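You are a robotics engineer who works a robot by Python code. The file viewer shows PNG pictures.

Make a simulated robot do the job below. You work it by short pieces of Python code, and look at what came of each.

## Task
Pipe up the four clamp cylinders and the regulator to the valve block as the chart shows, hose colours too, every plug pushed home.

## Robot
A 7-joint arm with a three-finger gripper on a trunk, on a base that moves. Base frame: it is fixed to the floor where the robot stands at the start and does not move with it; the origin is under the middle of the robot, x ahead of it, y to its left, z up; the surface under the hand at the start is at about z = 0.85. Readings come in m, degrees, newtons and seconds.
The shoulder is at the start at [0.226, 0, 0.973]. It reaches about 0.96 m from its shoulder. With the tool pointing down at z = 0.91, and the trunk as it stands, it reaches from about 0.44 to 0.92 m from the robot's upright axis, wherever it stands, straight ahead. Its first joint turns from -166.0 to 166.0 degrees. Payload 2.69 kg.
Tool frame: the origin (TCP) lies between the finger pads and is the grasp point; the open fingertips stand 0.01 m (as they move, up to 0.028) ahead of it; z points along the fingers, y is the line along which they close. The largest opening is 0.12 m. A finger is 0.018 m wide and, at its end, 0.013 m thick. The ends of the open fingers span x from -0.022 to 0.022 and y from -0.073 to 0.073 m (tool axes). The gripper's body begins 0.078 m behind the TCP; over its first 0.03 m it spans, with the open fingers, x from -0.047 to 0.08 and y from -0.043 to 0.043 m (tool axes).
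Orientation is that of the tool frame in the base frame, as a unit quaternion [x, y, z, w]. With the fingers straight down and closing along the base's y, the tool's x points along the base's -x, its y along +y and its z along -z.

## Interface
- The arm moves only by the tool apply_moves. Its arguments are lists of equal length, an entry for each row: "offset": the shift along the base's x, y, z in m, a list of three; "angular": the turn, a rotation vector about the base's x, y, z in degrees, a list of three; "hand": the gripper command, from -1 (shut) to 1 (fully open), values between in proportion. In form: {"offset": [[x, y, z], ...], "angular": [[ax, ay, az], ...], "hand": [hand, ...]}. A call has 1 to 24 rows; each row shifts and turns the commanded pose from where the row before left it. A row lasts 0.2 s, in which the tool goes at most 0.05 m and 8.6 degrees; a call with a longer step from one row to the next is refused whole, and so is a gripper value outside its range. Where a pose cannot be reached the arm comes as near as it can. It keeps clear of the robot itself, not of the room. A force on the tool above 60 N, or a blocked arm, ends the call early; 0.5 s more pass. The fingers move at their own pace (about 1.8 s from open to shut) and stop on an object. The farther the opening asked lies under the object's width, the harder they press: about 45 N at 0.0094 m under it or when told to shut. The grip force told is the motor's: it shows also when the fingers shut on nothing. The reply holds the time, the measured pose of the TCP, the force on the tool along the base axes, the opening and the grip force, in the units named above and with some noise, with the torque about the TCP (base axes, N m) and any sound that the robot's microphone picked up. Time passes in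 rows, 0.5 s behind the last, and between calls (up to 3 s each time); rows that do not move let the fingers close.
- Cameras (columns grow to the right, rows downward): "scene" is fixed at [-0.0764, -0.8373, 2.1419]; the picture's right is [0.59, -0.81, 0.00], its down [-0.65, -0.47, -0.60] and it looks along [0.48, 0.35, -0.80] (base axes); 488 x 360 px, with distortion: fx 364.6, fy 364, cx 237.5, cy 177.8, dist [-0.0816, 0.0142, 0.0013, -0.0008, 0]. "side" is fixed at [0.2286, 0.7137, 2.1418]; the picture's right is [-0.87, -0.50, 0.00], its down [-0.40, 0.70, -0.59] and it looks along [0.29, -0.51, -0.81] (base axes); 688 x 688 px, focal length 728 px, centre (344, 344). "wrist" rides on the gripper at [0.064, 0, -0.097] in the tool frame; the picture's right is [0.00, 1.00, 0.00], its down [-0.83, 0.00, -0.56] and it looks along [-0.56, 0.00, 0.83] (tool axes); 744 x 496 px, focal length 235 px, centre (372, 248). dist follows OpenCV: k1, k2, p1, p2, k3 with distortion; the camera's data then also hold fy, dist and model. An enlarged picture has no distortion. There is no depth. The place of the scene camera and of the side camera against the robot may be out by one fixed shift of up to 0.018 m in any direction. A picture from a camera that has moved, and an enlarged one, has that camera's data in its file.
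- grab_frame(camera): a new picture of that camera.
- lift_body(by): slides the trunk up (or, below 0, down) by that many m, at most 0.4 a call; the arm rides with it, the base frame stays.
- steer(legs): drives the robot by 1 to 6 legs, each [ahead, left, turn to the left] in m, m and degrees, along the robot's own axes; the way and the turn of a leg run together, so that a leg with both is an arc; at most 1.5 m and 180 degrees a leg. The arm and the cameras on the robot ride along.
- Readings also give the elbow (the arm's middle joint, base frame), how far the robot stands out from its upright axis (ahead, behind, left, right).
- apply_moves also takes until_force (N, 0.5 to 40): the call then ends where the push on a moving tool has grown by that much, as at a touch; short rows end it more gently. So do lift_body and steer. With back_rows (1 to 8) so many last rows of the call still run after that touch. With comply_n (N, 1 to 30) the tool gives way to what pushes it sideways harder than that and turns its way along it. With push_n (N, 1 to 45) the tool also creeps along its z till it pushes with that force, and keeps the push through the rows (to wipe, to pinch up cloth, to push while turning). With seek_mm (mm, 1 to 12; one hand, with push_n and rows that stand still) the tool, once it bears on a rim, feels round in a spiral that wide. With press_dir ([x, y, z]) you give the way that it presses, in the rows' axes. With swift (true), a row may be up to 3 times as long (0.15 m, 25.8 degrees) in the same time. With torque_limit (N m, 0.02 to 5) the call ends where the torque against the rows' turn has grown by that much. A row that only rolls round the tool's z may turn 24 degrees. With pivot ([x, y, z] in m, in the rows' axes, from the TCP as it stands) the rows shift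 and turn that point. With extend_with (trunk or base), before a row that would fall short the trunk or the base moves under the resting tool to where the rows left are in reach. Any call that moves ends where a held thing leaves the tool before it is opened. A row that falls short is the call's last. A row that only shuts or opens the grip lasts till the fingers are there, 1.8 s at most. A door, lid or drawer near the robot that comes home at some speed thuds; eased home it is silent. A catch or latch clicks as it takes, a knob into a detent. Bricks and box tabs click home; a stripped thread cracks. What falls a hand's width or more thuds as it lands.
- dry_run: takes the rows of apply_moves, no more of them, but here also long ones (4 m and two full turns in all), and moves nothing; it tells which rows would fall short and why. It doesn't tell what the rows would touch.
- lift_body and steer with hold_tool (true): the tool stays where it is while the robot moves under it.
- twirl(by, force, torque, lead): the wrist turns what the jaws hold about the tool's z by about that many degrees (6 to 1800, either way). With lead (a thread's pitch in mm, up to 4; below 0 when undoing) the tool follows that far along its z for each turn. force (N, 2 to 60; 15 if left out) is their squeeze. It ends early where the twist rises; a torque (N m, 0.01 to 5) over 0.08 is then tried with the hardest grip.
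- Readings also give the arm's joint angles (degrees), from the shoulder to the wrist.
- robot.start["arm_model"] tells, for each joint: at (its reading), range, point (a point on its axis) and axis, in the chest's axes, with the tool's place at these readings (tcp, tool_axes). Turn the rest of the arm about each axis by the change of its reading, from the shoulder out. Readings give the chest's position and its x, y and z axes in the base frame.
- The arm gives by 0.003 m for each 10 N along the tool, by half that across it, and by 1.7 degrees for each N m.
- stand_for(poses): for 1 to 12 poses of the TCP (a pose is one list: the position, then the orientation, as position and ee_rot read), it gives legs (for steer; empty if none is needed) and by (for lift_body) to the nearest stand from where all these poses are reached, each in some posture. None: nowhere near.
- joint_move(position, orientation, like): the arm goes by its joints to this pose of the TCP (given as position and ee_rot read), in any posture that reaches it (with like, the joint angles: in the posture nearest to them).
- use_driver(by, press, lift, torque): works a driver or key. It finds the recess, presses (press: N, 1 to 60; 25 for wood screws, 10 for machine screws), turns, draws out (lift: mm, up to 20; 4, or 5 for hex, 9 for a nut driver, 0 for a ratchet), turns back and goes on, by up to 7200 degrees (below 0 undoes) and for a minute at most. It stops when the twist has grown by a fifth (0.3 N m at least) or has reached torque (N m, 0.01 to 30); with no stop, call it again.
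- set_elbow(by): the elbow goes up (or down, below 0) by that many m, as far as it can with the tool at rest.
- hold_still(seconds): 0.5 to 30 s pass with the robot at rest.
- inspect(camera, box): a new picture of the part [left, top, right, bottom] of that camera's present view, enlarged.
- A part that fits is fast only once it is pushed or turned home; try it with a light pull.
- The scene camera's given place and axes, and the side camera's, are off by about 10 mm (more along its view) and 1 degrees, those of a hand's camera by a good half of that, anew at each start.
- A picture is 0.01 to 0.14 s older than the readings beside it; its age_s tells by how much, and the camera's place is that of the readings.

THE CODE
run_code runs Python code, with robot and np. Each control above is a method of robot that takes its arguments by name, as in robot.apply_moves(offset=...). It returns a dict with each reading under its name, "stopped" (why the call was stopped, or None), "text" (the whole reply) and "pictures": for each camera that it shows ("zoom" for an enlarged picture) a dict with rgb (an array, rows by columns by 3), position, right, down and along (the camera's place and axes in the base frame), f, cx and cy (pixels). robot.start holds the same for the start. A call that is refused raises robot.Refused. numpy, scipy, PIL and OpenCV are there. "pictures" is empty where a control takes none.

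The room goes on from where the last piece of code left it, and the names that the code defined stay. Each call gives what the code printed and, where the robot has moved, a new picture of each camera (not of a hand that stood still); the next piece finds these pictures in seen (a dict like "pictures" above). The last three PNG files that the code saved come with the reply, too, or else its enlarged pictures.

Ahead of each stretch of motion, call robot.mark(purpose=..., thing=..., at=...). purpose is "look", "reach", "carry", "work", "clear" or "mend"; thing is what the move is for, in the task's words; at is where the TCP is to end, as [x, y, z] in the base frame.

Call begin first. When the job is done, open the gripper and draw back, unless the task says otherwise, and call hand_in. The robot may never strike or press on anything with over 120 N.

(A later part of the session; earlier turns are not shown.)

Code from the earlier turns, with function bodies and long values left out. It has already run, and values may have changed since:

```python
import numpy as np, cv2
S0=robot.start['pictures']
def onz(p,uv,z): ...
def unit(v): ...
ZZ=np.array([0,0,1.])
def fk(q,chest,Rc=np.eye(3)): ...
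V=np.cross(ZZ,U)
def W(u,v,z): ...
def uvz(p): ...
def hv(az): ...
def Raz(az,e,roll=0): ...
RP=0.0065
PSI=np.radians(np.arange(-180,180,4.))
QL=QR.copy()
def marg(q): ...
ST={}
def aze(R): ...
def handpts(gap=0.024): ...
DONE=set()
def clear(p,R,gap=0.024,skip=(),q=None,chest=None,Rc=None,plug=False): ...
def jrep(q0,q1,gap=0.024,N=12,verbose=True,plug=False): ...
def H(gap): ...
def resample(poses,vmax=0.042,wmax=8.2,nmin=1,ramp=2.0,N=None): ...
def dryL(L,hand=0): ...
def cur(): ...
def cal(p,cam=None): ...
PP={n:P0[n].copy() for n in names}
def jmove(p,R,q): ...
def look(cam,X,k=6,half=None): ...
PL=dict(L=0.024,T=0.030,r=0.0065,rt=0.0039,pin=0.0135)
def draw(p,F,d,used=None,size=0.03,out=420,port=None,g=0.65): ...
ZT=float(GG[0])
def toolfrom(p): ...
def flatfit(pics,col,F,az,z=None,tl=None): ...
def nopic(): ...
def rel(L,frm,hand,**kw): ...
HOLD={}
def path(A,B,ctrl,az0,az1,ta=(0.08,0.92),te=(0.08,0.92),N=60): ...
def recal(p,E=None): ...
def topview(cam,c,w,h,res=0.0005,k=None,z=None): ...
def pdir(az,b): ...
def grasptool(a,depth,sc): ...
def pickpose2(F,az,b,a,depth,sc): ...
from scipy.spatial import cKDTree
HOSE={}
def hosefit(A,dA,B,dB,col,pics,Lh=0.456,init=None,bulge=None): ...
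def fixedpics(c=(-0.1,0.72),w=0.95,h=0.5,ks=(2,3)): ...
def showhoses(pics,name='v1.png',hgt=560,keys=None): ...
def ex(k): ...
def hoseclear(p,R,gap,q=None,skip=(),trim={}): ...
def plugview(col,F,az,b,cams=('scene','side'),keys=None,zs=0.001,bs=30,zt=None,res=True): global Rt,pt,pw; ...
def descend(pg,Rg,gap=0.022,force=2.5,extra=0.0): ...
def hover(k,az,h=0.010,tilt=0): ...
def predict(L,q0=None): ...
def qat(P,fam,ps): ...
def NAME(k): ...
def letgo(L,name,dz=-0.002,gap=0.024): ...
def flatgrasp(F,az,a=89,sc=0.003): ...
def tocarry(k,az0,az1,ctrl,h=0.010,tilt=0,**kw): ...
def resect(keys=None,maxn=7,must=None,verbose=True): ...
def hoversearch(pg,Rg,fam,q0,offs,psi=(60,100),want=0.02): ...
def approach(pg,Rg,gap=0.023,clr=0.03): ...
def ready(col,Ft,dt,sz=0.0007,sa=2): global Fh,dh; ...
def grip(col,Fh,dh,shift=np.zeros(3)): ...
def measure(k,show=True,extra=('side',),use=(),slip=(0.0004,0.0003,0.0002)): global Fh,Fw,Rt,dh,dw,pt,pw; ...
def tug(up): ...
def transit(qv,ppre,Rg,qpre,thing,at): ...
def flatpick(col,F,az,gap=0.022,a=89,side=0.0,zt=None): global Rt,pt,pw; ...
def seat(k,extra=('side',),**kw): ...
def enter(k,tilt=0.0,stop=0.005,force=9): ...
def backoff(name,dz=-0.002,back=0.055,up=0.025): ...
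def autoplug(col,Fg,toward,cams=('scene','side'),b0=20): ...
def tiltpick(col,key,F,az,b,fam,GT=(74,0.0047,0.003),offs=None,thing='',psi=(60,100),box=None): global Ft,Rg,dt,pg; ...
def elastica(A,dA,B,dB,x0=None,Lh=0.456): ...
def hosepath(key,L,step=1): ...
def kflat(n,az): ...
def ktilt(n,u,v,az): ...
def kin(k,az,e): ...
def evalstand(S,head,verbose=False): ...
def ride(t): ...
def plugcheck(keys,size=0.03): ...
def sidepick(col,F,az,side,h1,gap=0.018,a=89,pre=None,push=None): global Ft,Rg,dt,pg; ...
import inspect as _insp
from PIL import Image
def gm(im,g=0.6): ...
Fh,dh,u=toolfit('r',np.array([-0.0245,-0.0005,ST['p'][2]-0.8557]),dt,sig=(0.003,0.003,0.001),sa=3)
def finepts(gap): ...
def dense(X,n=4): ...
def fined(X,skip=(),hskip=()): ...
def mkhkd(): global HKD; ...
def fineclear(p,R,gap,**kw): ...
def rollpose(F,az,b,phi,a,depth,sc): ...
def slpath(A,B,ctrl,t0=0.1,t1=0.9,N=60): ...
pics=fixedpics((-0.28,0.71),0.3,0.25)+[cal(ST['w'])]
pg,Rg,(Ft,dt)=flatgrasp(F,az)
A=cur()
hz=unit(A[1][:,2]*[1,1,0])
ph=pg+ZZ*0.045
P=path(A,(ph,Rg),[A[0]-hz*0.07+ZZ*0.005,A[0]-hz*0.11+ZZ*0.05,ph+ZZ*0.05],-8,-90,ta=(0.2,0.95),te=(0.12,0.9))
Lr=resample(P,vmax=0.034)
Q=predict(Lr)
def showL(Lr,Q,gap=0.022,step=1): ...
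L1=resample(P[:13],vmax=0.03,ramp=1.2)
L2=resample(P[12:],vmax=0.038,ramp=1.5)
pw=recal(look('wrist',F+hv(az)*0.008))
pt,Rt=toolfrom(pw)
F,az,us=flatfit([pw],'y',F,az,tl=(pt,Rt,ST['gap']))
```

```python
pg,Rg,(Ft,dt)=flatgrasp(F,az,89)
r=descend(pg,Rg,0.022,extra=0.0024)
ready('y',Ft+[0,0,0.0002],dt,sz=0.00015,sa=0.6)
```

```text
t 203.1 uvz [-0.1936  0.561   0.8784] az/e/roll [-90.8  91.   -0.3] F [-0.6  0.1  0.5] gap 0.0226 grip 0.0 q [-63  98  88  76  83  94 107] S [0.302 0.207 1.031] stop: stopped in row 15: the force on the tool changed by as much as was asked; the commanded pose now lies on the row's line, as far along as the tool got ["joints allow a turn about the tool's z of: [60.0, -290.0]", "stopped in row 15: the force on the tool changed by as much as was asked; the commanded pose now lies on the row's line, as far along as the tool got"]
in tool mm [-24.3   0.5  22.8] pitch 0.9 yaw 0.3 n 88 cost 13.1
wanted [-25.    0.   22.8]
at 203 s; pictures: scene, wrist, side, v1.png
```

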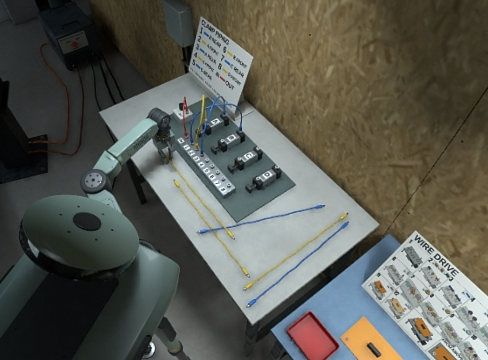

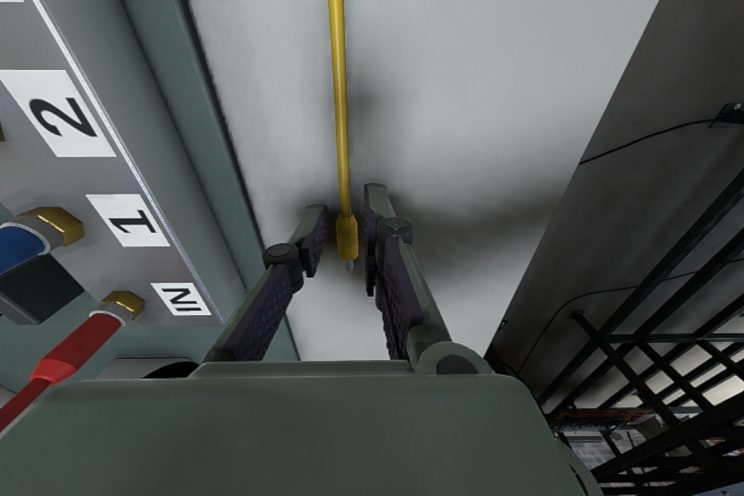

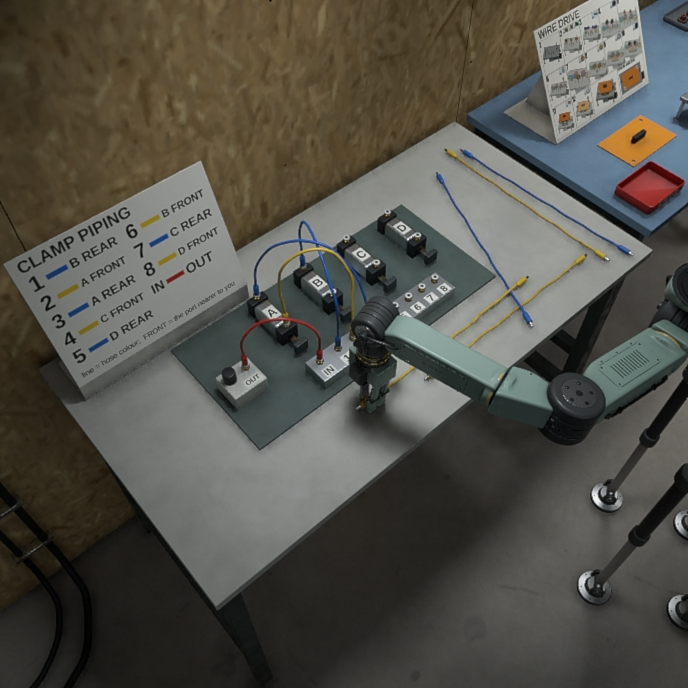

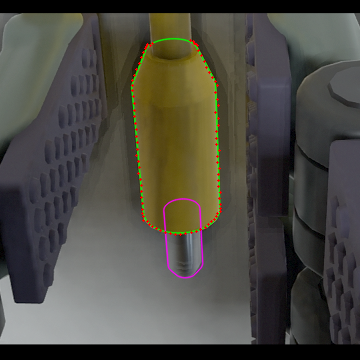

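```python
HOLD.pop('x',None); r=grip('y',Fh,dh,shift=np.array([0.0005,0.0003,0.0])*1)
for az1 in (-35,-25,-45):
    A,B,L,wc=tocarry('6',-90,az1,lambda a,b:[a+ZZ*0.09,W(-0.12,0.555,1.02),W(0.03,0.54,1.02),b-V*0.04+ZZ*0.05],ta=(0.2,0.9),te=(0.06,0.85))
    print(clear(B[0]-ZZ*0.024,B[1],0.013,['6'],predict(L)[-1]))
```

```text
t 204.7 uvz [-0.1936  0.561   0.8783] az/e/roll [-90.8  91.   -0.3] F [-0.4  0.1  0.3] gap 0.013 grip 45.1 q [-63  98  88  76  83  94 107] S [0.302 0.207 1.031] stop: None ['mean force: [0.55, -0.27, -0.29]', "joints allow a turn about the tool's z of: [60.0, -290.0]"]
in tool mm [-24.5  -0.2  22.8] pitch 0.6 yaw -0.8 n 42 cost 5.2
rows 18 end q [-79.  61.  78. 104.  43.  50.  66.] worst (53, 'fing', 'p6', 15) margin 4 elbow [-0.01   0.138  0.861]
pin clear mm 18
{'fing': (14, 'p5'), 'body': (19, 'blk0'), 'box': (31, 'plate'), 'cam': (75, 'blk0'), 'neck': (34, 'table'), 'wrist': (32, 'table'), 'fore': (49, 'table'), 'elb': (99, 'table')}
rows 18 end q [-84.  61.  82. 113.  52.  37.  58.] worst (54, 'fing', 'p6', 15) margin 5 elbow [-0.001  0.108  0.859]
pin clear mm 18
{'fing': (14, 'p7'), 'body': (33, 'blk0'), 'box': (32, 'table'), 'cam': (80, 'blk0'), 'neck': (34, 'table'), 'wrist': (32, 'table'), 'fore': (55, 'table'), 'elb': (125, 'table')}
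rows 17 end q [-72.  63.  75.  94.  36.  62.  72.] worst (55, 'fing', 'p6', 14) margin 3 elbow [-0.022  0.171  0.875]
pin clear mm 18
{'fing': (14, 'p5'), 'body': (11, 'blk0'), 'box': (24, 'blk0'), 'cam': (60, 'p3'), 'neck': (34, 'table'), 'wrist': (32, 'table'), 'fore': (45, 'table'), 'elb': (73, 'table')}
at 205 s; pictures: scene, wrist, side, v1.png
```

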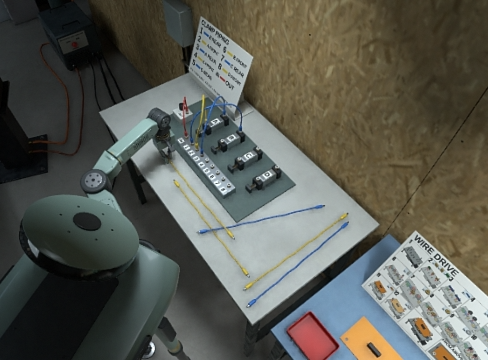

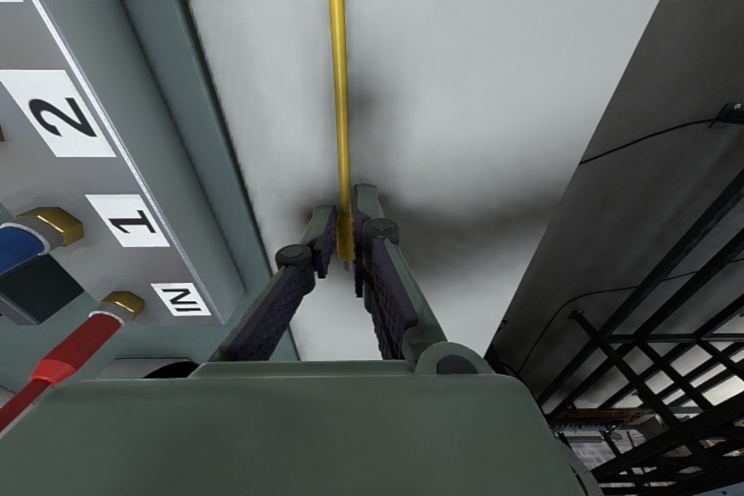

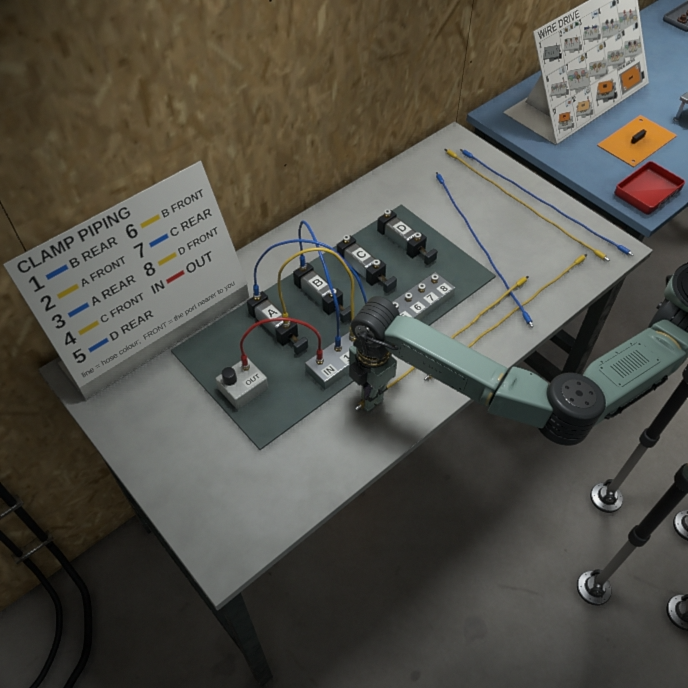

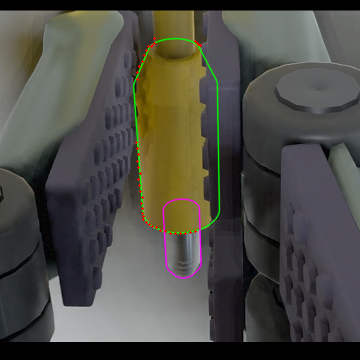

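```python
cf=lambda a,b:[a+ZZ*0.09,W(-0.12,0.555,1.02),W(0.03,0.54,1.02),b-V*0.04+ZZ*0.05]
for ta,te in (((0.06,0.85),(0.08,0.88)),((0.05,0.75),(0.12,0.9)),((0.05,0.85),(0.2,0.9))):
    A,B,L,wc=tocarry('6',-90,-30,cf,ta=ta,te=te); Q=predict(L); print(Q[:,5].round(),Q[:,3].round())
```

```text
rows 18 end q [-81.  58.  77. 108.  51.  46.  60.] worst (53, 'fing', 'p6', 15) margin 10 elbow [0.002 0.128 0.845]
pin clear mm 18
[ 94.  96. 101. 104. 105. 105. 103. 100.  95.  90.  83.  76.  68.  60.
  53.  47.  46.  46.] [ 76.  75.  72.  70.  69.  70.  73.  76.  81.  86.  92.  97. 103. 107.
 111. 112. 109. 108.]
rows 18 end q [-80.  56.  76. 108.  53.  47.  58.] worst (54, 'fing', 'p6', 15) margin 12 elbow [0.006 0.132 0.837]
pin clear mm 18
[ 94.  96.  99. 102. 103. 102. 100.  97.  92.  86.  79.  72.  64.  57.
  51.  48.  47.  47.] [ 76.  76.  74.  73.  73.  74.  77.  81.  85.  91.  96. 102. 107. 112.
 114. 112. 109. 108.]
rows 18 end q [-80.  56.  76. 108.  53.  47.  58.] worst (54, 'fing', 'p6', 15) margin 13 elbow [0.006 0.132 0.837]
pin clear mm 18
[ 94.  96.  98. 101. 102. 102. 100.  97.  93.  87.  81.  75.  68.  60.
  53.  48.  47.  47.] [ 76.  76.  78.  78.  77.  78.  80.  83.  86.  91.  95. 100. 104. 109.
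 112. 112. 109. 108.]
at 205 s; pictures: none, as the robot has not moved
```

```python
A,B,L,wc=tocarry('6',-90,-30,cf,ta=(0.05,0.8),te=(0.1,0.88)); t=dryL(L,-1); print(t)
if t.startswith('every'):
    robot.mark(purpose='carry',thing='yellow hose plug to port 6',at=B[0].tolist())
    r=rel(L,A,-1); print(uvz(r['elbow']))
    measure('6',extra=('side','scene'))
```

```text
rows 18 end q [-81.  57.  77. 108.  52.  46.  59.] worst (54, 'fing', 'p6', 15) margin 11 elbow [0.004 0.13  0.841]
pin clear mm 18
every row is in reach
t 208.7 uvz [0.0222 0.6626 0.9509] az/e/roll [-29.9   0.5   0.7] F [-0.4  0.5 -0.1] gap 0.013 grip 44.7 q [-81  58  78 109  50  45  60] S [0.303 0.207 1.031] stop: None ["joints allow a turn about the tool's z of: [120.0, -320.0]"]
[2.53110755e-04 1.26743978e-01 8.50600000e-01]
resect ['6', '4', '8', 'CF', 'BF', 'DF', 'CR'] E [ 0.3 -0.5 -0.2  0.6  1.1 -0.5] res 0.7
slip mm [-0.03  0.1   0.02] pitch 1.0 yaw -0.9 n [53]
tool [0.0221 0.6609 0.9507] [-30.1   0.7   0.9] tip-port [ 1.6 -1.7  9.3] face-port [ 1.6 -1.8 22.5] dir [ 0.002  0.005 -1.   ]
at 209 s; pictures: scene, wrist, side, v1.png
```

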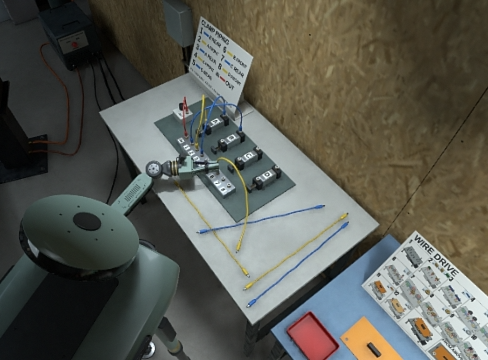

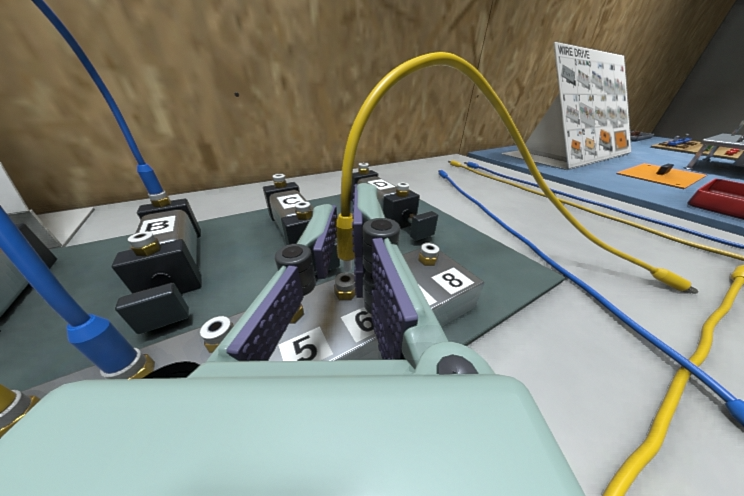

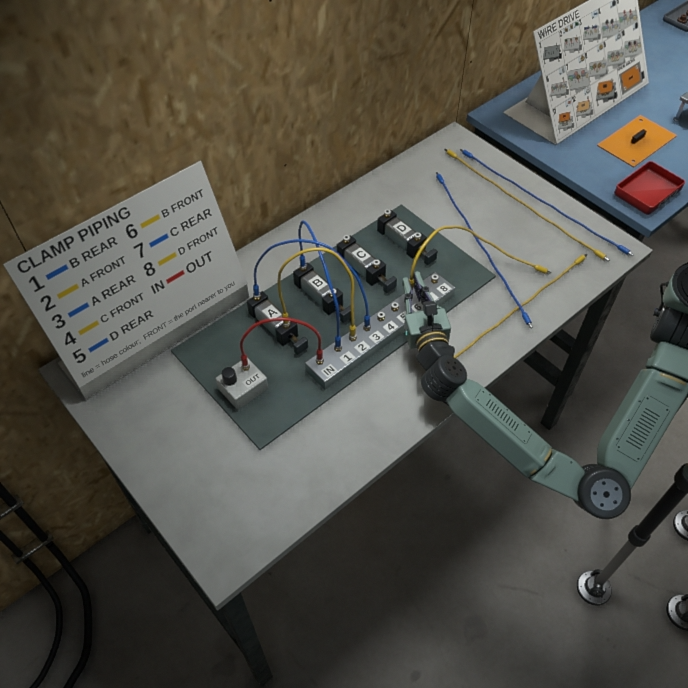

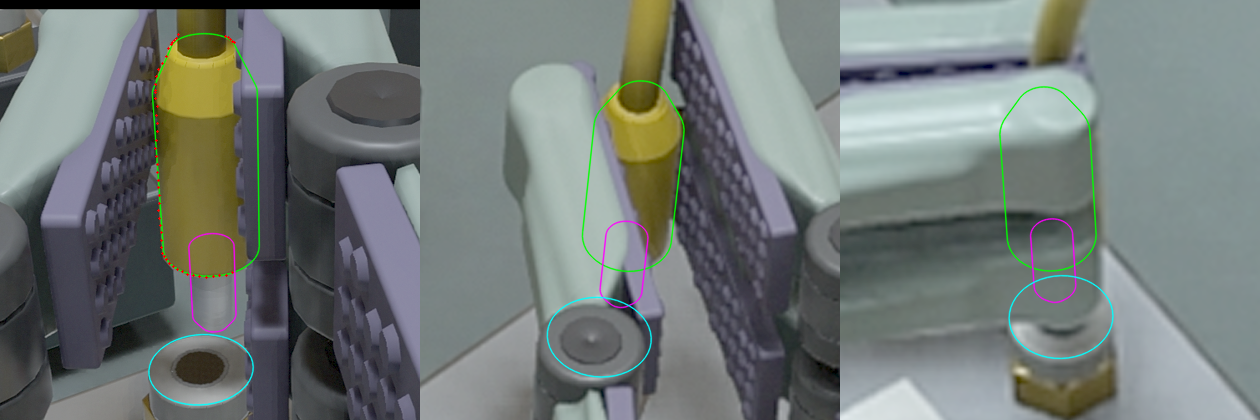

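```python
r=seat('6',extra=('side','scene'))
```

```text
{}
t 210.8 uvz [0.0199 0.6632 0.936 ] az/e/roll [-30.1   0.8   1.2] F [-0.1  1.5  3.8] gap 0.013 grip 44.9 q [-82  57  79 108  50  46  62] S [0.303 0.207 1.031] stop: None ["joints allow a turn about the tool's z of: [120.0, -320.0]"]
t 214.0 uvz [0.0197 0.6627 0.9291] az/e/roll [-30.1   1.4   1.2] F [ 1.4  1.8 -8.4] gap 0.013 grip 45.1 q [-82  57  79 108  50  46  62] S [0.302 0.209 1.03 ] stop: None ['mean force: [1.03, -1.75, -7.95]', "joints allow a turn about the tool's z of: [120.0, -320.0]", 'heard: snap']
resect ['4', '8', 'CF', 'BF', 'DF', 'CR'] E [ 0.8  0.6  0.6  0.1  0.6 -1. ] res 0.4
slip mm [-0.02  0.07  0.01] pitch 1.5 yaw -0.9 n [53]
tool [0.0201 0.6622 0.9295] [-30.3   1.5   1.4] tip-port [ -0.1  -0.9 -12.3] face-port [-0.2 -0.8  0.9] dir [ 0.008 -0.005 -1.   ]
at 214 s; pictures: scene, wrist, side, v1.png
```

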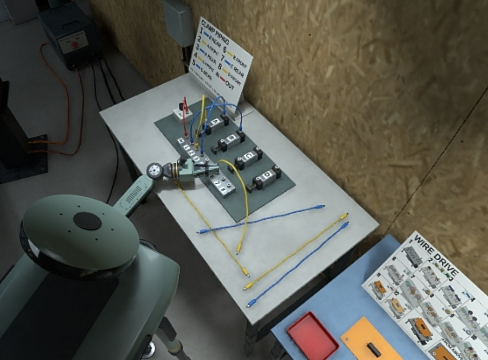

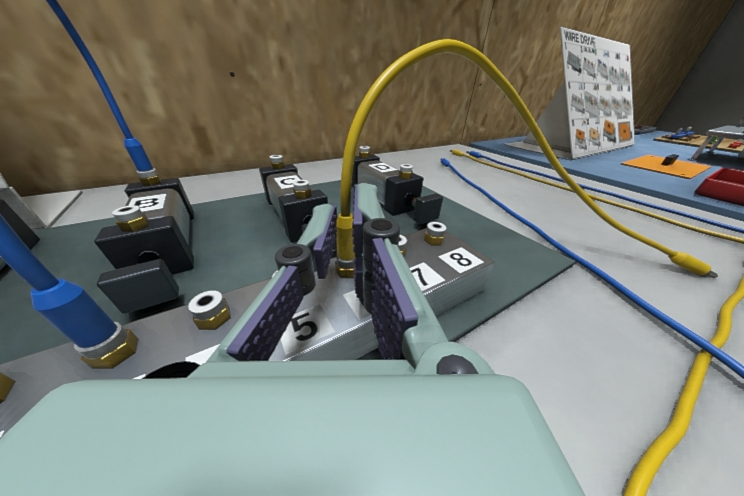

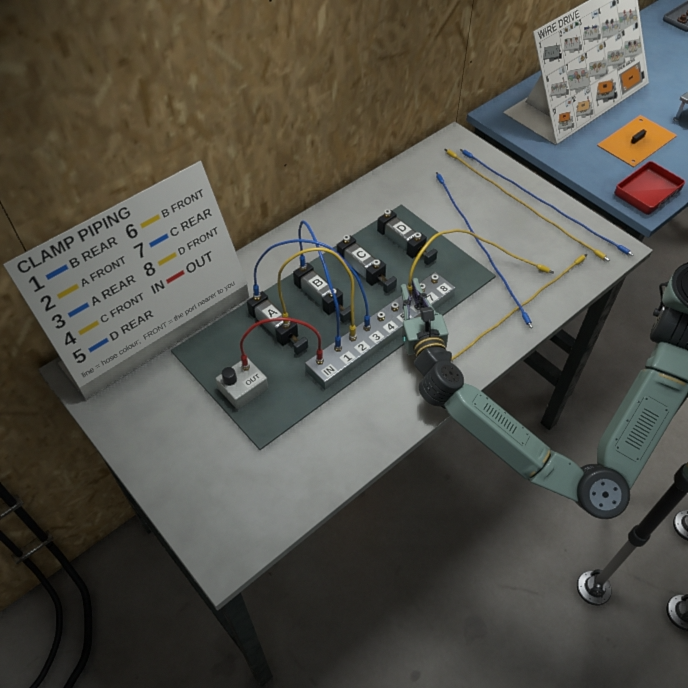

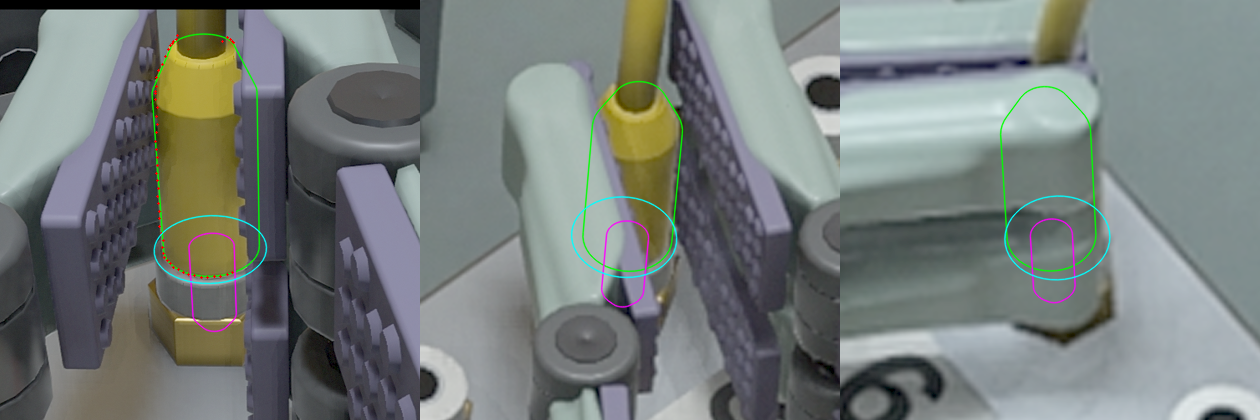

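```python
DONE.add('6')
ps=cal(S0['side'],'side'); Fg=onz(ps,(546,270),0.862); print(uvz(Fg))
F,az,bb=autoplug('y',Fg,Fg+W(-0.1,0.04,0))
d=pdir(az,bb)
pics=fixedpics((0.2,0.62),0.5,0.3)+[cal(ST['w'])]
HOSE['6']=hosefit(*ex('6'),F-d*PL['T'],-d,'y',pics); print(uvz(HOSE['6'][::5]).round(3).tolist()); mkhkd()
showhoses(pics,keys=['6'],hgt=420)
q,tv=topview('side',(0.33,0.56),0.4,0.26,res=0.0004); Image.fromarray(tv).save('v3.png')
```

```text
[0.35264691 0.54882917 0.862     ]
scene [0.36  0.548 0.856] 35 363
side [0.36  0.546 0.856] 35 395
plug [0.3611 0.5462 0.8557] az 35.0 tilt 18.7 low mm -0.3 n [95, 94] cost 9.0
[[0.032, 0.682, 0.933], [0.044, 0.688, 0.98], [0.081, 0.695, 1.012], [0.131, 0.697, 1.016], [0.178, 0.695, 0.996], [0.219, 0.686, 0.968], [0.256, 0.668, 0.936], [0.288, 0.642, 0.905], [0.317, 0.608, 0.882], [0.345, 0.569, 0.865]]
at 214 s; pictures: v2.png, v1.png, v3.png
```

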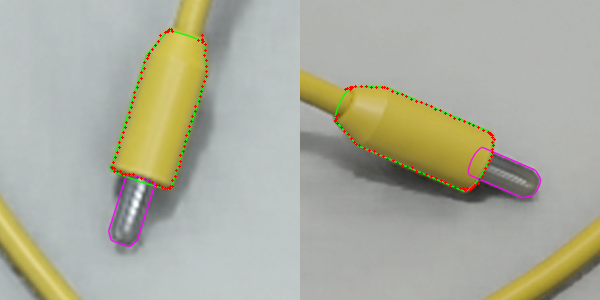

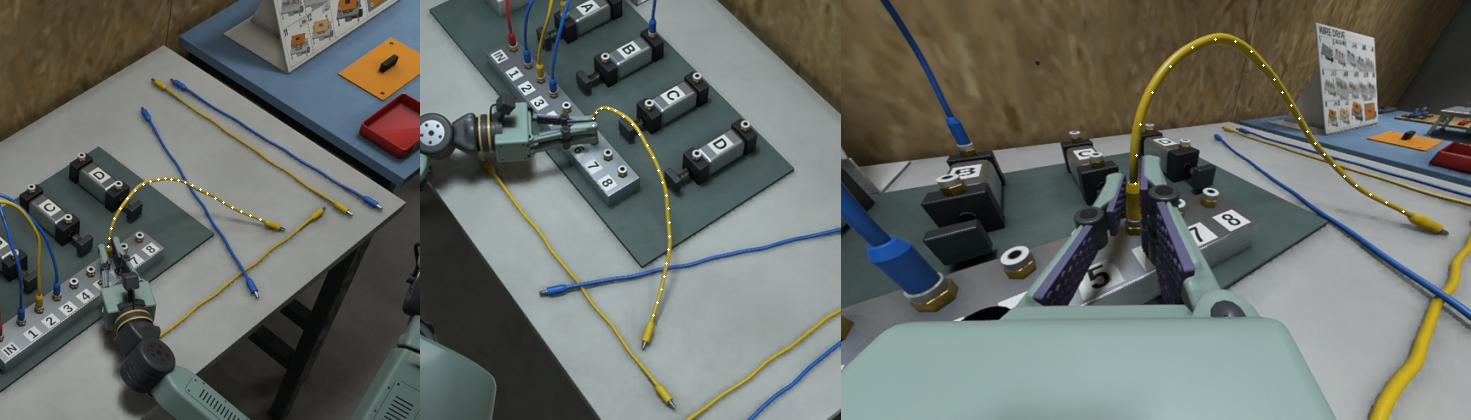

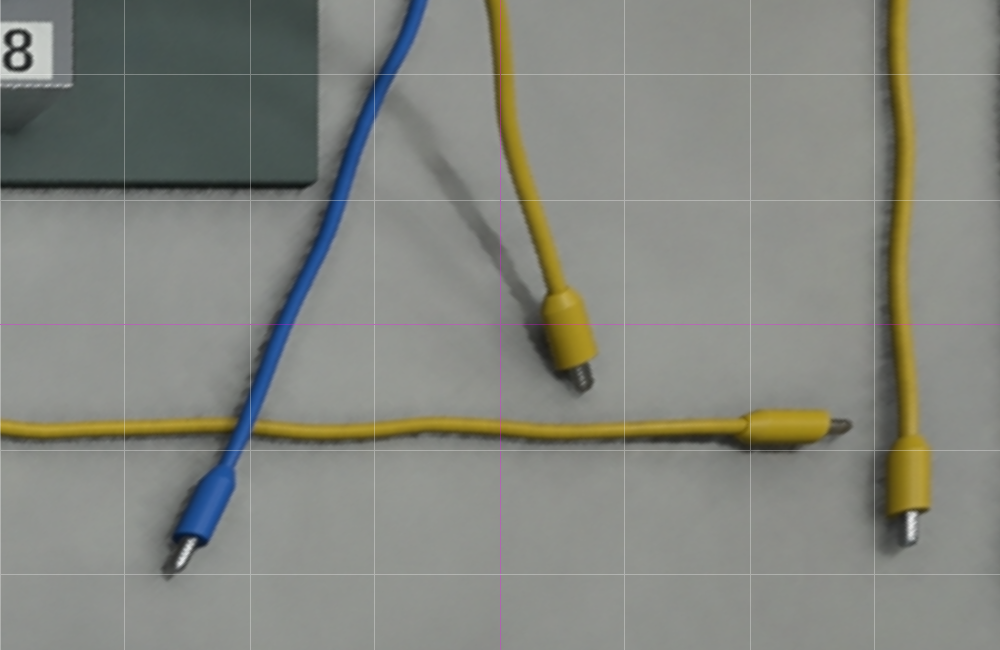

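```python
Y2=(F.copy(),az,bb); GT=(74,0.0047,0.003)
Ft,dt=grasptool(*GT); HS=dict(HOLD); HOLD.update(F=Ft,d=dt)
h6=HOSE.pop('6'); mkhkd()
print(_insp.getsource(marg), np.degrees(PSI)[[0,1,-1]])
for az1 in (20,28,35,60,68,75,82):
    B=hover('BF',az1,-0.0132); d=B[1]@dt
    X,x,c=elastica(*ex('6'),B[0]+B[1]@Ft-d*PL['T'],-d)
    hp={k:round((cKDTree(dense(X)).query(Y@B[1].T+B[0])[0].min()-0.003)*1000) for k,Y in handpts(0.013).items() if k!='fing'}
    out=[]
    for fam in (0,1):
        for ps in (30,50,70,90):
            q,m=qat(B,fam,ps)
            if m>0:
                c=clear(*B,0.013,['BF'],q); P=fk(q,ST['chest'],ST['Rc'])[2]; t=np.linspace(0,1,14)[:,None]
                out.append((fam,ps,round(m),round((cKDTree(X).query(P[5]+(P[3]-P[5])*t)[0].min()-0.045)*1000),hoseclear(*B,0.013,q)[0]))
    c=clear(*B,0.013,['BF'])
    print(az1,hp,hoseclear(*B,0.013),{k:v for k,v in c.items() if v[0]<25},out)
HOSE['6']=h6; mkhkd()
print({k:uvz(HOSE[k][::5]).round(3).tolist() for k in ('1','3')})
```

```text
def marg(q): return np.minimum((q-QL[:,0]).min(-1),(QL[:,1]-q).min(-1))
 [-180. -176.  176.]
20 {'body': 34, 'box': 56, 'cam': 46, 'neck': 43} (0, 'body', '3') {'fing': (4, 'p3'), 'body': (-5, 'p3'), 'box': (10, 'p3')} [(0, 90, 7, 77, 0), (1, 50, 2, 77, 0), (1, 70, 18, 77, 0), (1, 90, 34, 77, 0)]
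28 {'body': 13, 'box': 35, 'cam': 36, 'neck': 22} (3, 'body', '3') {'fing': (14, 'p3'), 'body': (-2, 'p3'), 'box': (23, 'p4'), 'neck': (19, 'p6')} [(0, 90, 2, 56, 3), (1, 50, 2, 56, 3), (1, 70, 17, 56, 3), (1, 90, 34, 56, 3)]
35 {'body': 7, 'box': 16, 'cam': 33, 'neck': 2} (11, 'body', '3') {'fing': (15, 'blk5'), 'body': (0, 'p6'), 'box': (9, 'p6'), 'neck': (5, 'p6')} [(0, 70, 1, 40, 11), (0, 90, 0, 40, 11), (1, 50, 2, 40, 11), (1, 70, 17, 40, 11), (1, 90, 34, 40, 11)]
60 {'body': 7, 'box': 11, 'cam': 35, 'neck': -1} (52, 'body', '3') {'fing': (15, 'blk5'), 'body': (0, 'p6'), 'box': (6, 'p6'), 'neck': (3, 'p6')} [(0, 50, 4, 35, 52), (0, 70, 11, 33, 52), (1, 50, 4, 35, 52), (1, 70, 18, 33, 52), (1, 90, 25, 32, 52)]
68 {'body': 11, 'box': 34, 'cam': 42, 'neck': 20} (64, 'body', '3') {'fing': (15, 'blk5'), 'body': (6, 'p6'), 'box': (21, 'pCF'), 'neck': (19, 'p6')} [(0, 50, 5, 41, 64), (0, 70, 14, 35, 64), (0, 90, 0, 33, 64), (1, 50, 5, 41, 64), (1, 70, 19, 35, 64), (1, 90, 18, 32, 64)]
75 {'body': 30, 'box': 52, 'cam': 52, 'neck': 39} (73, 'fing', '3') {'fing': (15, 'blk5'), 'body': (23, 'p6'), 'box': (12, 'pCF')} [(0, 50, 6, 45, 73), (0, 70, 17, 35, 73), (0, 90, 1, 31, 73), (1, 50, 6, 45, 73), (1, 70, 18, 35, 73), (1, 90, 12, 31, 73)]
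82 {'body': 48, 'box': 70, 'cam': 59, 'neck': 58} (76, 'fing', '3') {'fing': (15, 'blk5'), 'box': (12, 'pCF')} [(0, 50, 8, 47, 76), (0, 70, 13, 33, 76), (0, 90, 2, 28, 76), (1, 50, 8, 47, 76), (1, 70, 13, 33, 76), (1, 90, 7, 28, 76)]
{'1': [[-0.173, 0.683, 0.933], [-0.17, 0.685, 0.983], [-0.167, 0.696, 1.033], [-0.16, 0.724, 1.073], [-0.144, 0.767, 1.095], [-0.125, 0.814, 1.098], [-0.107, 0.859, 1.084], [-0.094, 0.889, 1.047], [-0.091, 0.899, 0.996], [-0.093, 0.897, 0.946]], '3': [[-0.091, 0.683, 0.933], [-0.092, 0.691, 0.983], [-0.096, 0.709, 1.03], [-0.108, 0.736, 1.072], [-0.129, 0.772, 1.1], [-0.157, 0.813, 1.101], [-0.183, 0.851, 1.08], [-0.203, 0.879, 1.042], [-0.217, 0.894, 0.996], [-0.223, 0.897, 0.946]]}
at 214 s; pictures: none, as the robot has not moved
```

```python
F,az,bb=Y2
pg,Rg=pickpose2(F,az,bb,*GT); print(uvz(pg),aze(Rg),QL.T)
Bf=hover('BF',75,0.010)
for name,Pz in (('pick',(pg,Rg)),('BF',Bf)):
    for fam in (0,1):
        for ps in (50,60,70,80,90,100):
            q,m=qat(Pz,fam,ps); print(name,fam,ps,q.round().astype(int),round(m))
print(ST['q'])
```

```text
[0.34749709 0.56557829 0.88094293] (np.float64(35.004953977064545), np.float64(87.28987610568001), np.float64(0.0)) [[-105.  -66. -147.    2. -164. -115. -172.]
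 [ 105.  124.  147.  147.  164.  115.  172.]]
pick 0 50 [-31 134  94 131  59  61 -96] -10
pick 0 60 [ -31  123   89  131   66   70 -102] 1
pick 0 70 [ -31  115   86  131   71   77 -104] 9
pick 0 80 [ -29  105   81  131   76   88 -108] 16
pick 0 90 [ -28   97   78  131   79   95 -109] 16
pick 0 100 [ -25   87   73  131   84  106 -111] 9
pick 1 50 [ -31  134   94  131 -121  -61   84] -10
pick 1 60 [ -31  123   89  131 -114  -70   78] 1
pick 1 70 [ -31  115   86  131 -109  -77   76] 9
pick 1 80 [ -29  105   81  131 -104  -88   72] 16
pick 1 90 [ -28   97   78  131 -101  -95   71] 16
pick 1 100 [ -25   87   73  131  -96 -106   69] 9
BF 0 50 [ -25  119  121   93  131   87 -119] 5
BF 0 60 [ -30  112  111   93  139   94 -113] 12
BF 0 70 [ -31  106  105   93  145   97 -108] 18
BF 0 80 [ -33   98   97   93  155  101 -101] 9
BF 0 90 [-34  92  91  93 161 104 -95] 3
BF 0 100 [-33  83  83  93 172 106 -86] -8
BF 1 50 [-25 119 121  93 -49 -87  61] 5
BF 1 60 [-30 112 111  93 -41 -94  67] 12
BF 1 70 [-31 106 105  93 -35 -97  72] 18
BF 1 80 [ -33   98   97   93  -25 -101   79] 14
BF 1 90 [ -34   92   91   93  -19 -104   85] 11
BF 1 100 [ -33   83   83   93   -8 -106   94] 9
[-81.6  57.3  79.4 107.5  50.1  46.   61.7]
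at 214 s; pictures: none, as the robot has not moved
```

```python
A=cur(); hz=unit(A[1][:,2]*[1,1,0]); ph=pg-Rg[:,2]*0.045
P=path(A,(ph,Rg),[A[0]-hz*0.08+ZZ*0.005,A[0]-hz*0.14+ZZ*0.06,W(0.17,0.53,1.0),ph+W(0,-0.02,0.07)],-30,35,ta=(0.25,0.95),te=(0.08,0.6))
Lr=resample(P,vmax=0.038); Q=predict(Lr); showL(Lr,Q); print(len(Lr),marg(Q).min()); print(dryL(Lr))
qg=predict([(pg,Rg)],Q[-1])[-1]
for ctrl in ([pg+ZZ*0.10,W(0.30,0.72,1.08),W(0.08,0.80,1.08),Bf[0]+W(0.03,0,0.06)],):
    Lc=resample(path((pg,Rg),Bf,ctrl,35,75,ta=(0.05,0.7),te=(0.1,0.9)),vmax=0.038); Qc=predict(Lc,qg); print(Qc[::2].round().astype(int),Qc[-1].round(),marg(Qc).min())
nopic()
```

```text
[0.015 0.655 0.93 ] [-30.   1.   1.] [-83  57  79 108  50  47  62] fing (1, 'p6') elb 113 (8, 'fing', '6')
[0.003 0.631 0.935] [-30.   3.   1.] [-86  59  79 109  49  50  61] fing (22, 'p6') elb 134 (30, 'fing', '6')
[-0.002  0.612  0.943] [-30.  11.   1.] [-88  66  79 111  50  51  55] fing (29, 'blk0') elb 163 (46, 'fing', '6')
[-0.     0.599  0.949] [-30.  19.   1.] [-89  74  79 113  52  53  50] fing (42, 'blk0') elb 190 (57, 'fing', '6')
[0.005 0.589 0.955] [-29.  27.   1.] [-89  81  79 115  54  54  44] fing (49, 'blk0') elb 215 (64, 'fing', '6')
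[0.013 0.58  0.96 ] [-27.  35.   1.] [-90  89  79 118  56  54  36] fing (57, 'blk0') elb 219 (70, 'fing', '6')
[0.023 0.573 0.965] [-24.  43.   1.] [-90  96  78 120  58  54  28] fing (66, 'blk0') elb 219 (76, 'fing', '6')
[0.036 0.567 0.969] [-21.  51.   1.] [-89 104  78 123  58  55  20] fing (75, 'blk0') elb 219 (82, 'fing', '6')
[0.052 0.561 0.973] [-18.  58.   0.] [-88 112  77 124  58  57  12] fing (81, 'blk0') elb 219 (90, 'fing', '6')
[0.07  0.556 0.977] [-14.  65.   0.] [-86 119  76 125  57  59   4] fing (87, 'blk0') elb 219 (100, 'fing', '6')
[0.091 0.552 0.98 ] [-10.  72.   0.] [-83 125  76 125  54  63  -4] fing (93, 'blk0') elb 219 (103, 'cam', '6')
[0.117 0.549 0.983] [-5. 79.  0.] [-79 131  76 125  51  66 -11] fing (95, 'blk0') elb 219 (93, 'cam', '6')
[0.148 0.546 0.984] [ 0. 85.  0.] [-74 137  77 124  46  69 -19] fing (100, 'blk0') elb 219 (86, 'cam', '6')
[0.185 0.544 0.985] [ 7. 87.  0.] [-71 141  77 125  42  68 -29] fing (106, 'table') elb 219 (89, 'cam', '6')
[0.222 0.544 0.983] [13. 87.  0.] [-69 145  76 127  38  65 -38] fing (105, 'table') elb 219 (94, 'fing', '6')
[0.26  0.546 0.979] [19. 87.  0.] [-65 150  75 128  35  62 -47] fing (101, 'table') elb 219 (79, 'fing', '6')
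[0.297 0.549 0.971] [26. 87.  0.] [-60 155  78 129  31  58 -56] fing (93, 'table') elb 219 (66, 'fing', '6')
[0.331 0.554 0.956] [32. 87.  0.] [-49 161  85 129  27  54 -63] fing (77, 'table') elb 219 (52, 'fing', '6')
[0.347 0.561 0.935] [35. 87.  0.] [-36 162  97 129  27  50 -69] fing (56, 'table') elb 219 (34, 'fing', '6')
[0.349 0.564 0.926] [35. 87. -0.] [-32 161 101 129  29  49 -70] fing (47, 'table') elb 219 (26, 'fing', '6')
20 -37.67014904644196
every row is in reach
[[ -24  157  110  131   35   45  -75]
 [ -32  162  103  124   28   52  -71]
 [ -30  166  106  117   31   56  -76]
 [ -22  164  115  110   43   59  -87]
 [ -15  160  124  105   58   64  -98]
 [  -9  154  133  100   73   69 -107]
 [  -5  147  141   96   88   72 -115]
 [  -5  141  148   95  103   71 -123]
 [  -6  135  153   93  112   70 -130]] [  -6.  134.  153.   93.  113.   70. -130.] -41.96085867669865
at 214 s; pictures: scene, wrist, side, n.png
```

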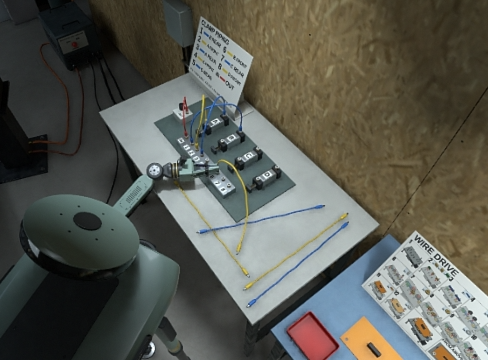

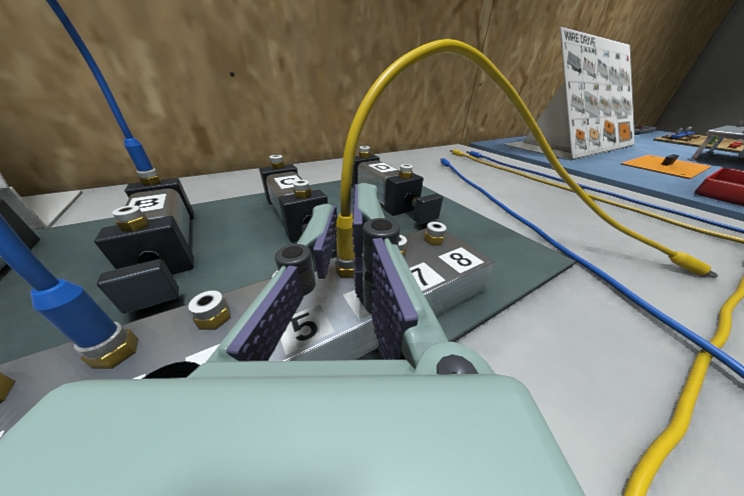

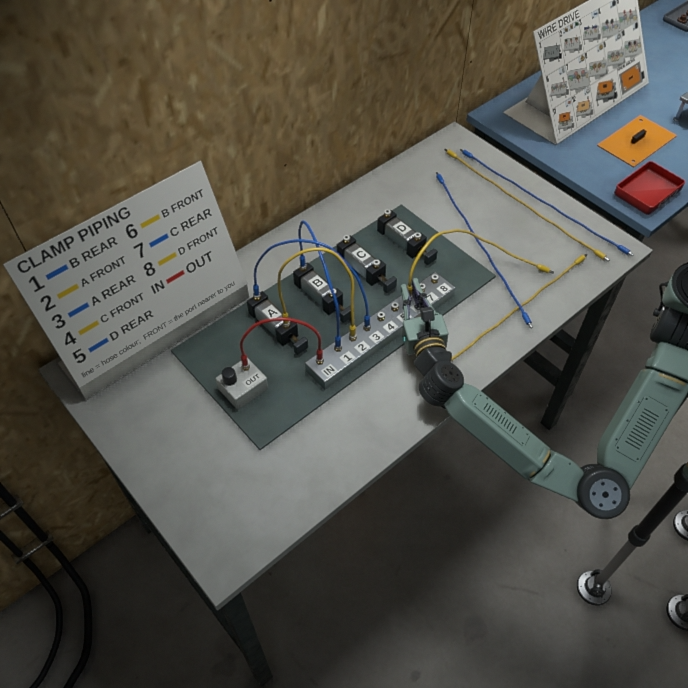

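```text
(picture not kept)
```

```python
ctrl=[pg+ZZ*0.10,W(0.30,0.72,1.08),W(0.08,0.80,1.08),Bf[0]+W(0.03,0,0.06)]
for ta,te in (((0.05,0.7),(0.1,0.9)),((0.05,0.5),(0.3,0.92))):
  Lc=resample(path((pg,Rg),Bf,ctrl,35,75,ta=ta,te=te),vmax=0.038)
  for fam in (0,1):
    for ps in (72,84,96):
        q,m=qat((pg,Rg),fam,ps); Qc=predict(Lc+[hover('BF',75,-0.0132)],q); print(ta,fam,ps,len(Lc),'end',Qc[-1].round(),'J2max',Qc[:,1].max().round(),'margin',marg(Qc).min().round(),'elbow',uvz(fk(Qc[-1],ST['chest'],ST['Rc'])[2][3]).round(3))
```

```text
(0.05, 0.7) 0 72 18 end [ -24.  119.  125.   93.  131.   87. -122.] J2max 131.0 margin -7.0 elbow [0.056 0.425 1.185]
(0.05, 0.7) 0 84 18 end [ -27.  113.  117.   93.  137.   91. -118.] J2max 122.0 margin 2.0 elbow [0.035 0.417 1.157]
(0.05, 0.7) 0 96 18 end [ -30.  107.  110.   93.  143.   95. -113.] J2max 115.0 margin 3.0 elbow [0.018 0.411 1.126]
(0.05, 0.7) 1 72 18 end [-24. 119. 125.  93. -49. -87.  58.] J2max 131.0 margin -7.0 elbow [0.056 0.425 1.185]
(0.05, 0.7) 1 84 18 end [-27. 113. 117.  93. -43. -91.  62.] J2max 122.0 margin 2.0 elbow [0.035 0.417 1.157]
(0.05, 0.7) 1 96 18 end [-30. 107. 110.  93. -37. -95.  67.] J2max 115.0 margin 3.0 elbow [0.018 0.411 1.126]
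(0.05, 0.5) 0 72 18 end [ -23.  119.  125.   93.  131.   86. -122.] J2max 129.0 margin -5.0 elbow [0.058 0.425 1.187]
(0.05, 0.5) 0 84 18 end [ -27.  114.  118.   93.  137.   91. -118.] J2max 122.0 margin 2.0 elbow [0.037 0.418 1.16 ]
(0.05, 0.5) 0 96 18 end [ -30.  108.  111.   93.  143.   95. -113.] J2max 114.0 margin 2.0 elbow [0.019 0.411 1.129]
(0.05, 0.5) 1 72 18 end [-23. 119. 125.  93. -49. -86.  58.] J2max 129.0 margin -5.0 elbow [0.058 0.426 1.187]
(0.05, 0.5) 1 84 18 end [-27. 114. 118.  93. -43. -91.  62.] J2max 122.0 margin 2.0 elbow [0.037 0.418 1.16 ]
(0.05, 0.5) 1 96 18 end [-30. 108. 111.  93. -37. -95.  67.] J2max 114.0 margin 2.0 elbow [0.019 0.412 1.129]
at 214 s; pictures: none, as the robot has not moved
```

```python
A=cur(); hz=unit(A[1][:,2]*[1,1,0]); az0,e0,_=aze(A[1])
Rp=(A[0]-hz*0.07+ZZ*0.035,Raz(az0,e0+8)); L1=resample(path(A,Rp,[A[0]-hz*0.045],az0,az0,te=(0.3,1.0)),vmax=0.03); q1=predict(L1)[-1]; print(q1.round())
o=hoversearch(pg,Rg,0,q1,[W(du,dv,h) for h in (0.05,0.07) for dv in (0,-0.02) for du in (0,)],psi=(86,93))
jrep(q1,o[5],gap=0.022)
```

```text
[-88.  66.  76. 109.  48.  54.  57.]
hover clear 0.02 dev 0.049 offset [ 0.   -0.02  0.07] [ -29.  102.   68.  130.   69.  100. -110.]
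[-0.015  0.602  0.964] z [ 0.49  0.85 -0.16] x [0.08 0.14 0.99] 0.0 fing (53, 'blk0')
[0.035 0.616 0.964] z [ 0.6   0.76 -0.26] x [0.01 0.31 0.95] 0.022 fing (21, 'p6')
[0.084 0.624 0.962] z [ 0.67  0.65 -0.36] x [-0.01  0.5   0.87] 0.037 fing (36, 'p6')
[0.129 0.626 0.959] z [ 0.71  0.53 -0.46] x [-0.01  0.66  0.75] 0.045 fing (38, 'blk0')
[0.17  0.623 0.955] z [ 0.72  0.41 -0.56] x [0.   0.8  0.59] 0.049 fing (46, 'blk0')
[0.206 0.616 0.95 ] z [ 0.7   0.3  -0.65] x [0.01 0.91 0.42] 0.048 fing (58, 'plate')
[0.238 0.607 0.946] z [ 0.64  0.19 -0.74] x [0.   0.97 0.25] 0.044 fing (54, 'plate')
[0.265 0.596 0.943] z [ 0.56  0.11 -0.82] x [-0.04  0.99  0.1 ] 0.039 fing (53, 'plate')
[0.288 0.585 0.941] z [ 0.46  0.04 -0.88] x [-0.12  0.99 -0.02] 0.032 fing (55, 'table')
[0.307 0.573 0.94 ] z [ 0.35 -0.   -0.94] x [-0.22  0.97 -0.08] 0.024 fing (55, 'table')
[0.322 0.563 0.941] z [ 0.22 -0.02 -0.97] x [-0.34  0.94 -0.09] 0.017 fing (59, 'table')
[0.336 0.554 0.945] z [ 0.1 -0.  -1. ] x [-0.46  0.89 -0.05] 0.009 fing (65, 'table')
[0.348 0.546 0.951] z [-0.03  0.04 -1.  ] x [-0.57  0.82  0.05] 0.0 fing (72, 'table')
dev 0.049 worst (21, 'fing', 'p6') zmin 0.94
at 214 s; pictures: none, as the robot has not moved
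```

```python
Rp=(A[0]-hz*0.09+ZZ*0.04,Raz(az0,e0+10)); L1=resample(path(A,Rp,[A[0]-hz*0.055],az0,az0,te=(0.3,1.0)),vmax=0.034)
r=letgo(L1,'yellow hose plug in port 6',dz=-0.003,gap=0.023)
o=hoversearch(pg,Rg,0,ST['q'],[W(du,dv,h) for h in (0.05,0.07) for dv in (0,-0.02) for du in (0,)],psi=(86,93),want=0.025)
if o[1]>=0.02 and o[2]<0.19:
    robot.mark(purpose='reach',thing='free yellow hose plug for B FRONT',at=pg.tolist())
    jmove(o[4],Rg,o[5]); F2,az2,b2=plugview('y',F,az,bb,cams=('scene','side'),bs=5,res=False)
```

```text
t 216.2 uvz [-0.0244  0.5868  0.9714] az/e/roll [-30.1  11.   -0.2] F [ 0.1 -0.7 -0.2] gap 0.0229 grip 0.0 q [-90  68  76 109  47  56  57] S [0.301 0.206 1.031] stop: None ["joints allow a turn about the tool's z of: [130.0, -220.0]"]
hover clear 0.024 dev 0.048 offset [ 0.   -0.02  0.07] [ -29.  102.   68.  130.   69.  100. -110.]
t 220.1 uvz [0.3491 0.546  0.95  ] az/e/roll [34.9 87.3  0. ] F [-0.3 -0.4  0.2] gap 0.0229 grip 0.0 q [ -29  104   68  130   68   98 -109] S [0.301 0.206 1.03 ] stop: None []
  miss mm [ 1.6  0.5 -0.9] deg [-0.02 -0.06 -0.09]
plug [0.3597 0.5458 0.8556] az 35.4 tilt 18.0 low mm -0.3 n [69, 46, 0] cost 10.8
at 220 s; pictures: scene, wrist, side, v1.png
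```

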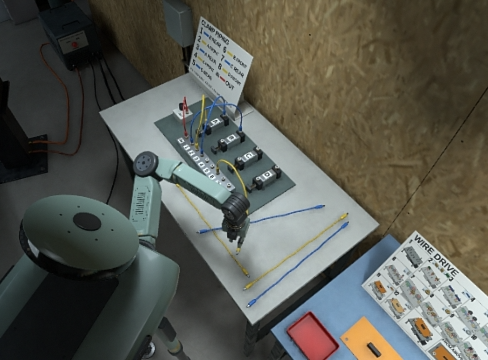

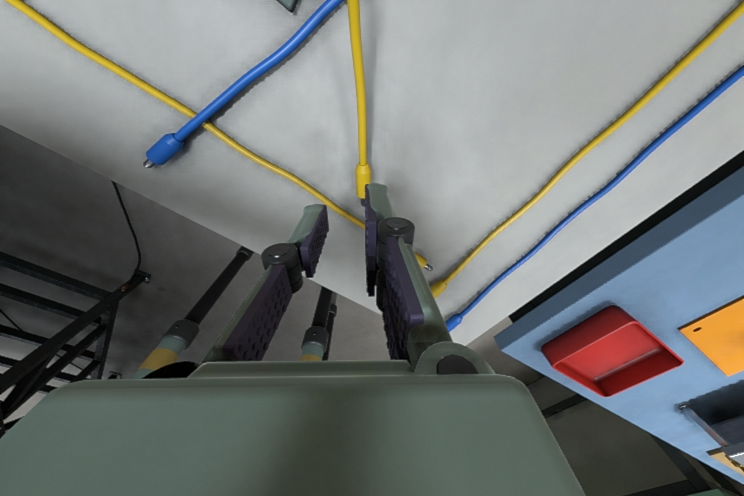

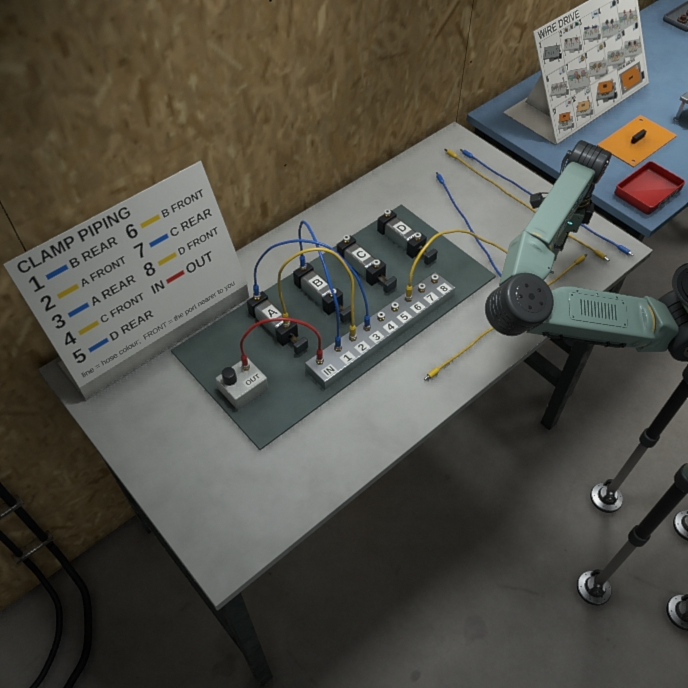

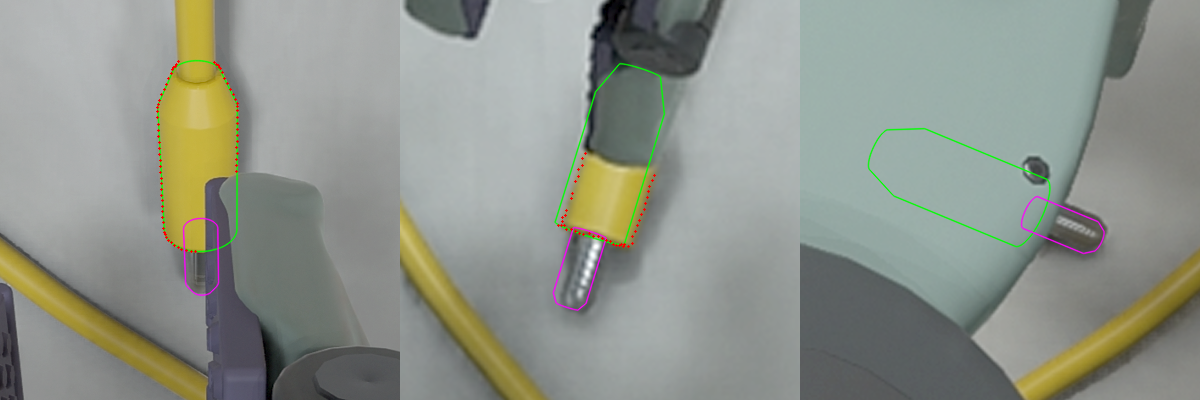

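```python
F,az,bb=F2,az2,b2
pg,Rg=pickpose2(F,az,bb,*GT); Ft,dt=grasptool(*GT); c=clear(pg,Rg,0.022); print({k:v for k,v in c.items() if v[0]<20})
if c['fing'][0]>=1:
    approach(pg,Rg); ready('y',Ft,dt)
```

```text
{'fing': (2, 'table')}
t 222.1 uvz [0.3446 0.5652 0.8799] az/e/roll [35.5 87.8  0.2] F [-0.1 -0.3 -0.3] gap 0.0229 grip 0.0 q [ -29   99   79  131   78   92 -108] S [0.301 0.206 1.03 ] stop: None ["joints allow a turn about the tool's z of: [280.0, -70.0]"]
in tool mm [-23.9   0.5  24.2] pitch 16.3 yaw -0.5 n 77 cost 4.7
wanted [-24.9   0.   24.1]
at 222 s; pictures: scene, wrist, side, v1.png
```

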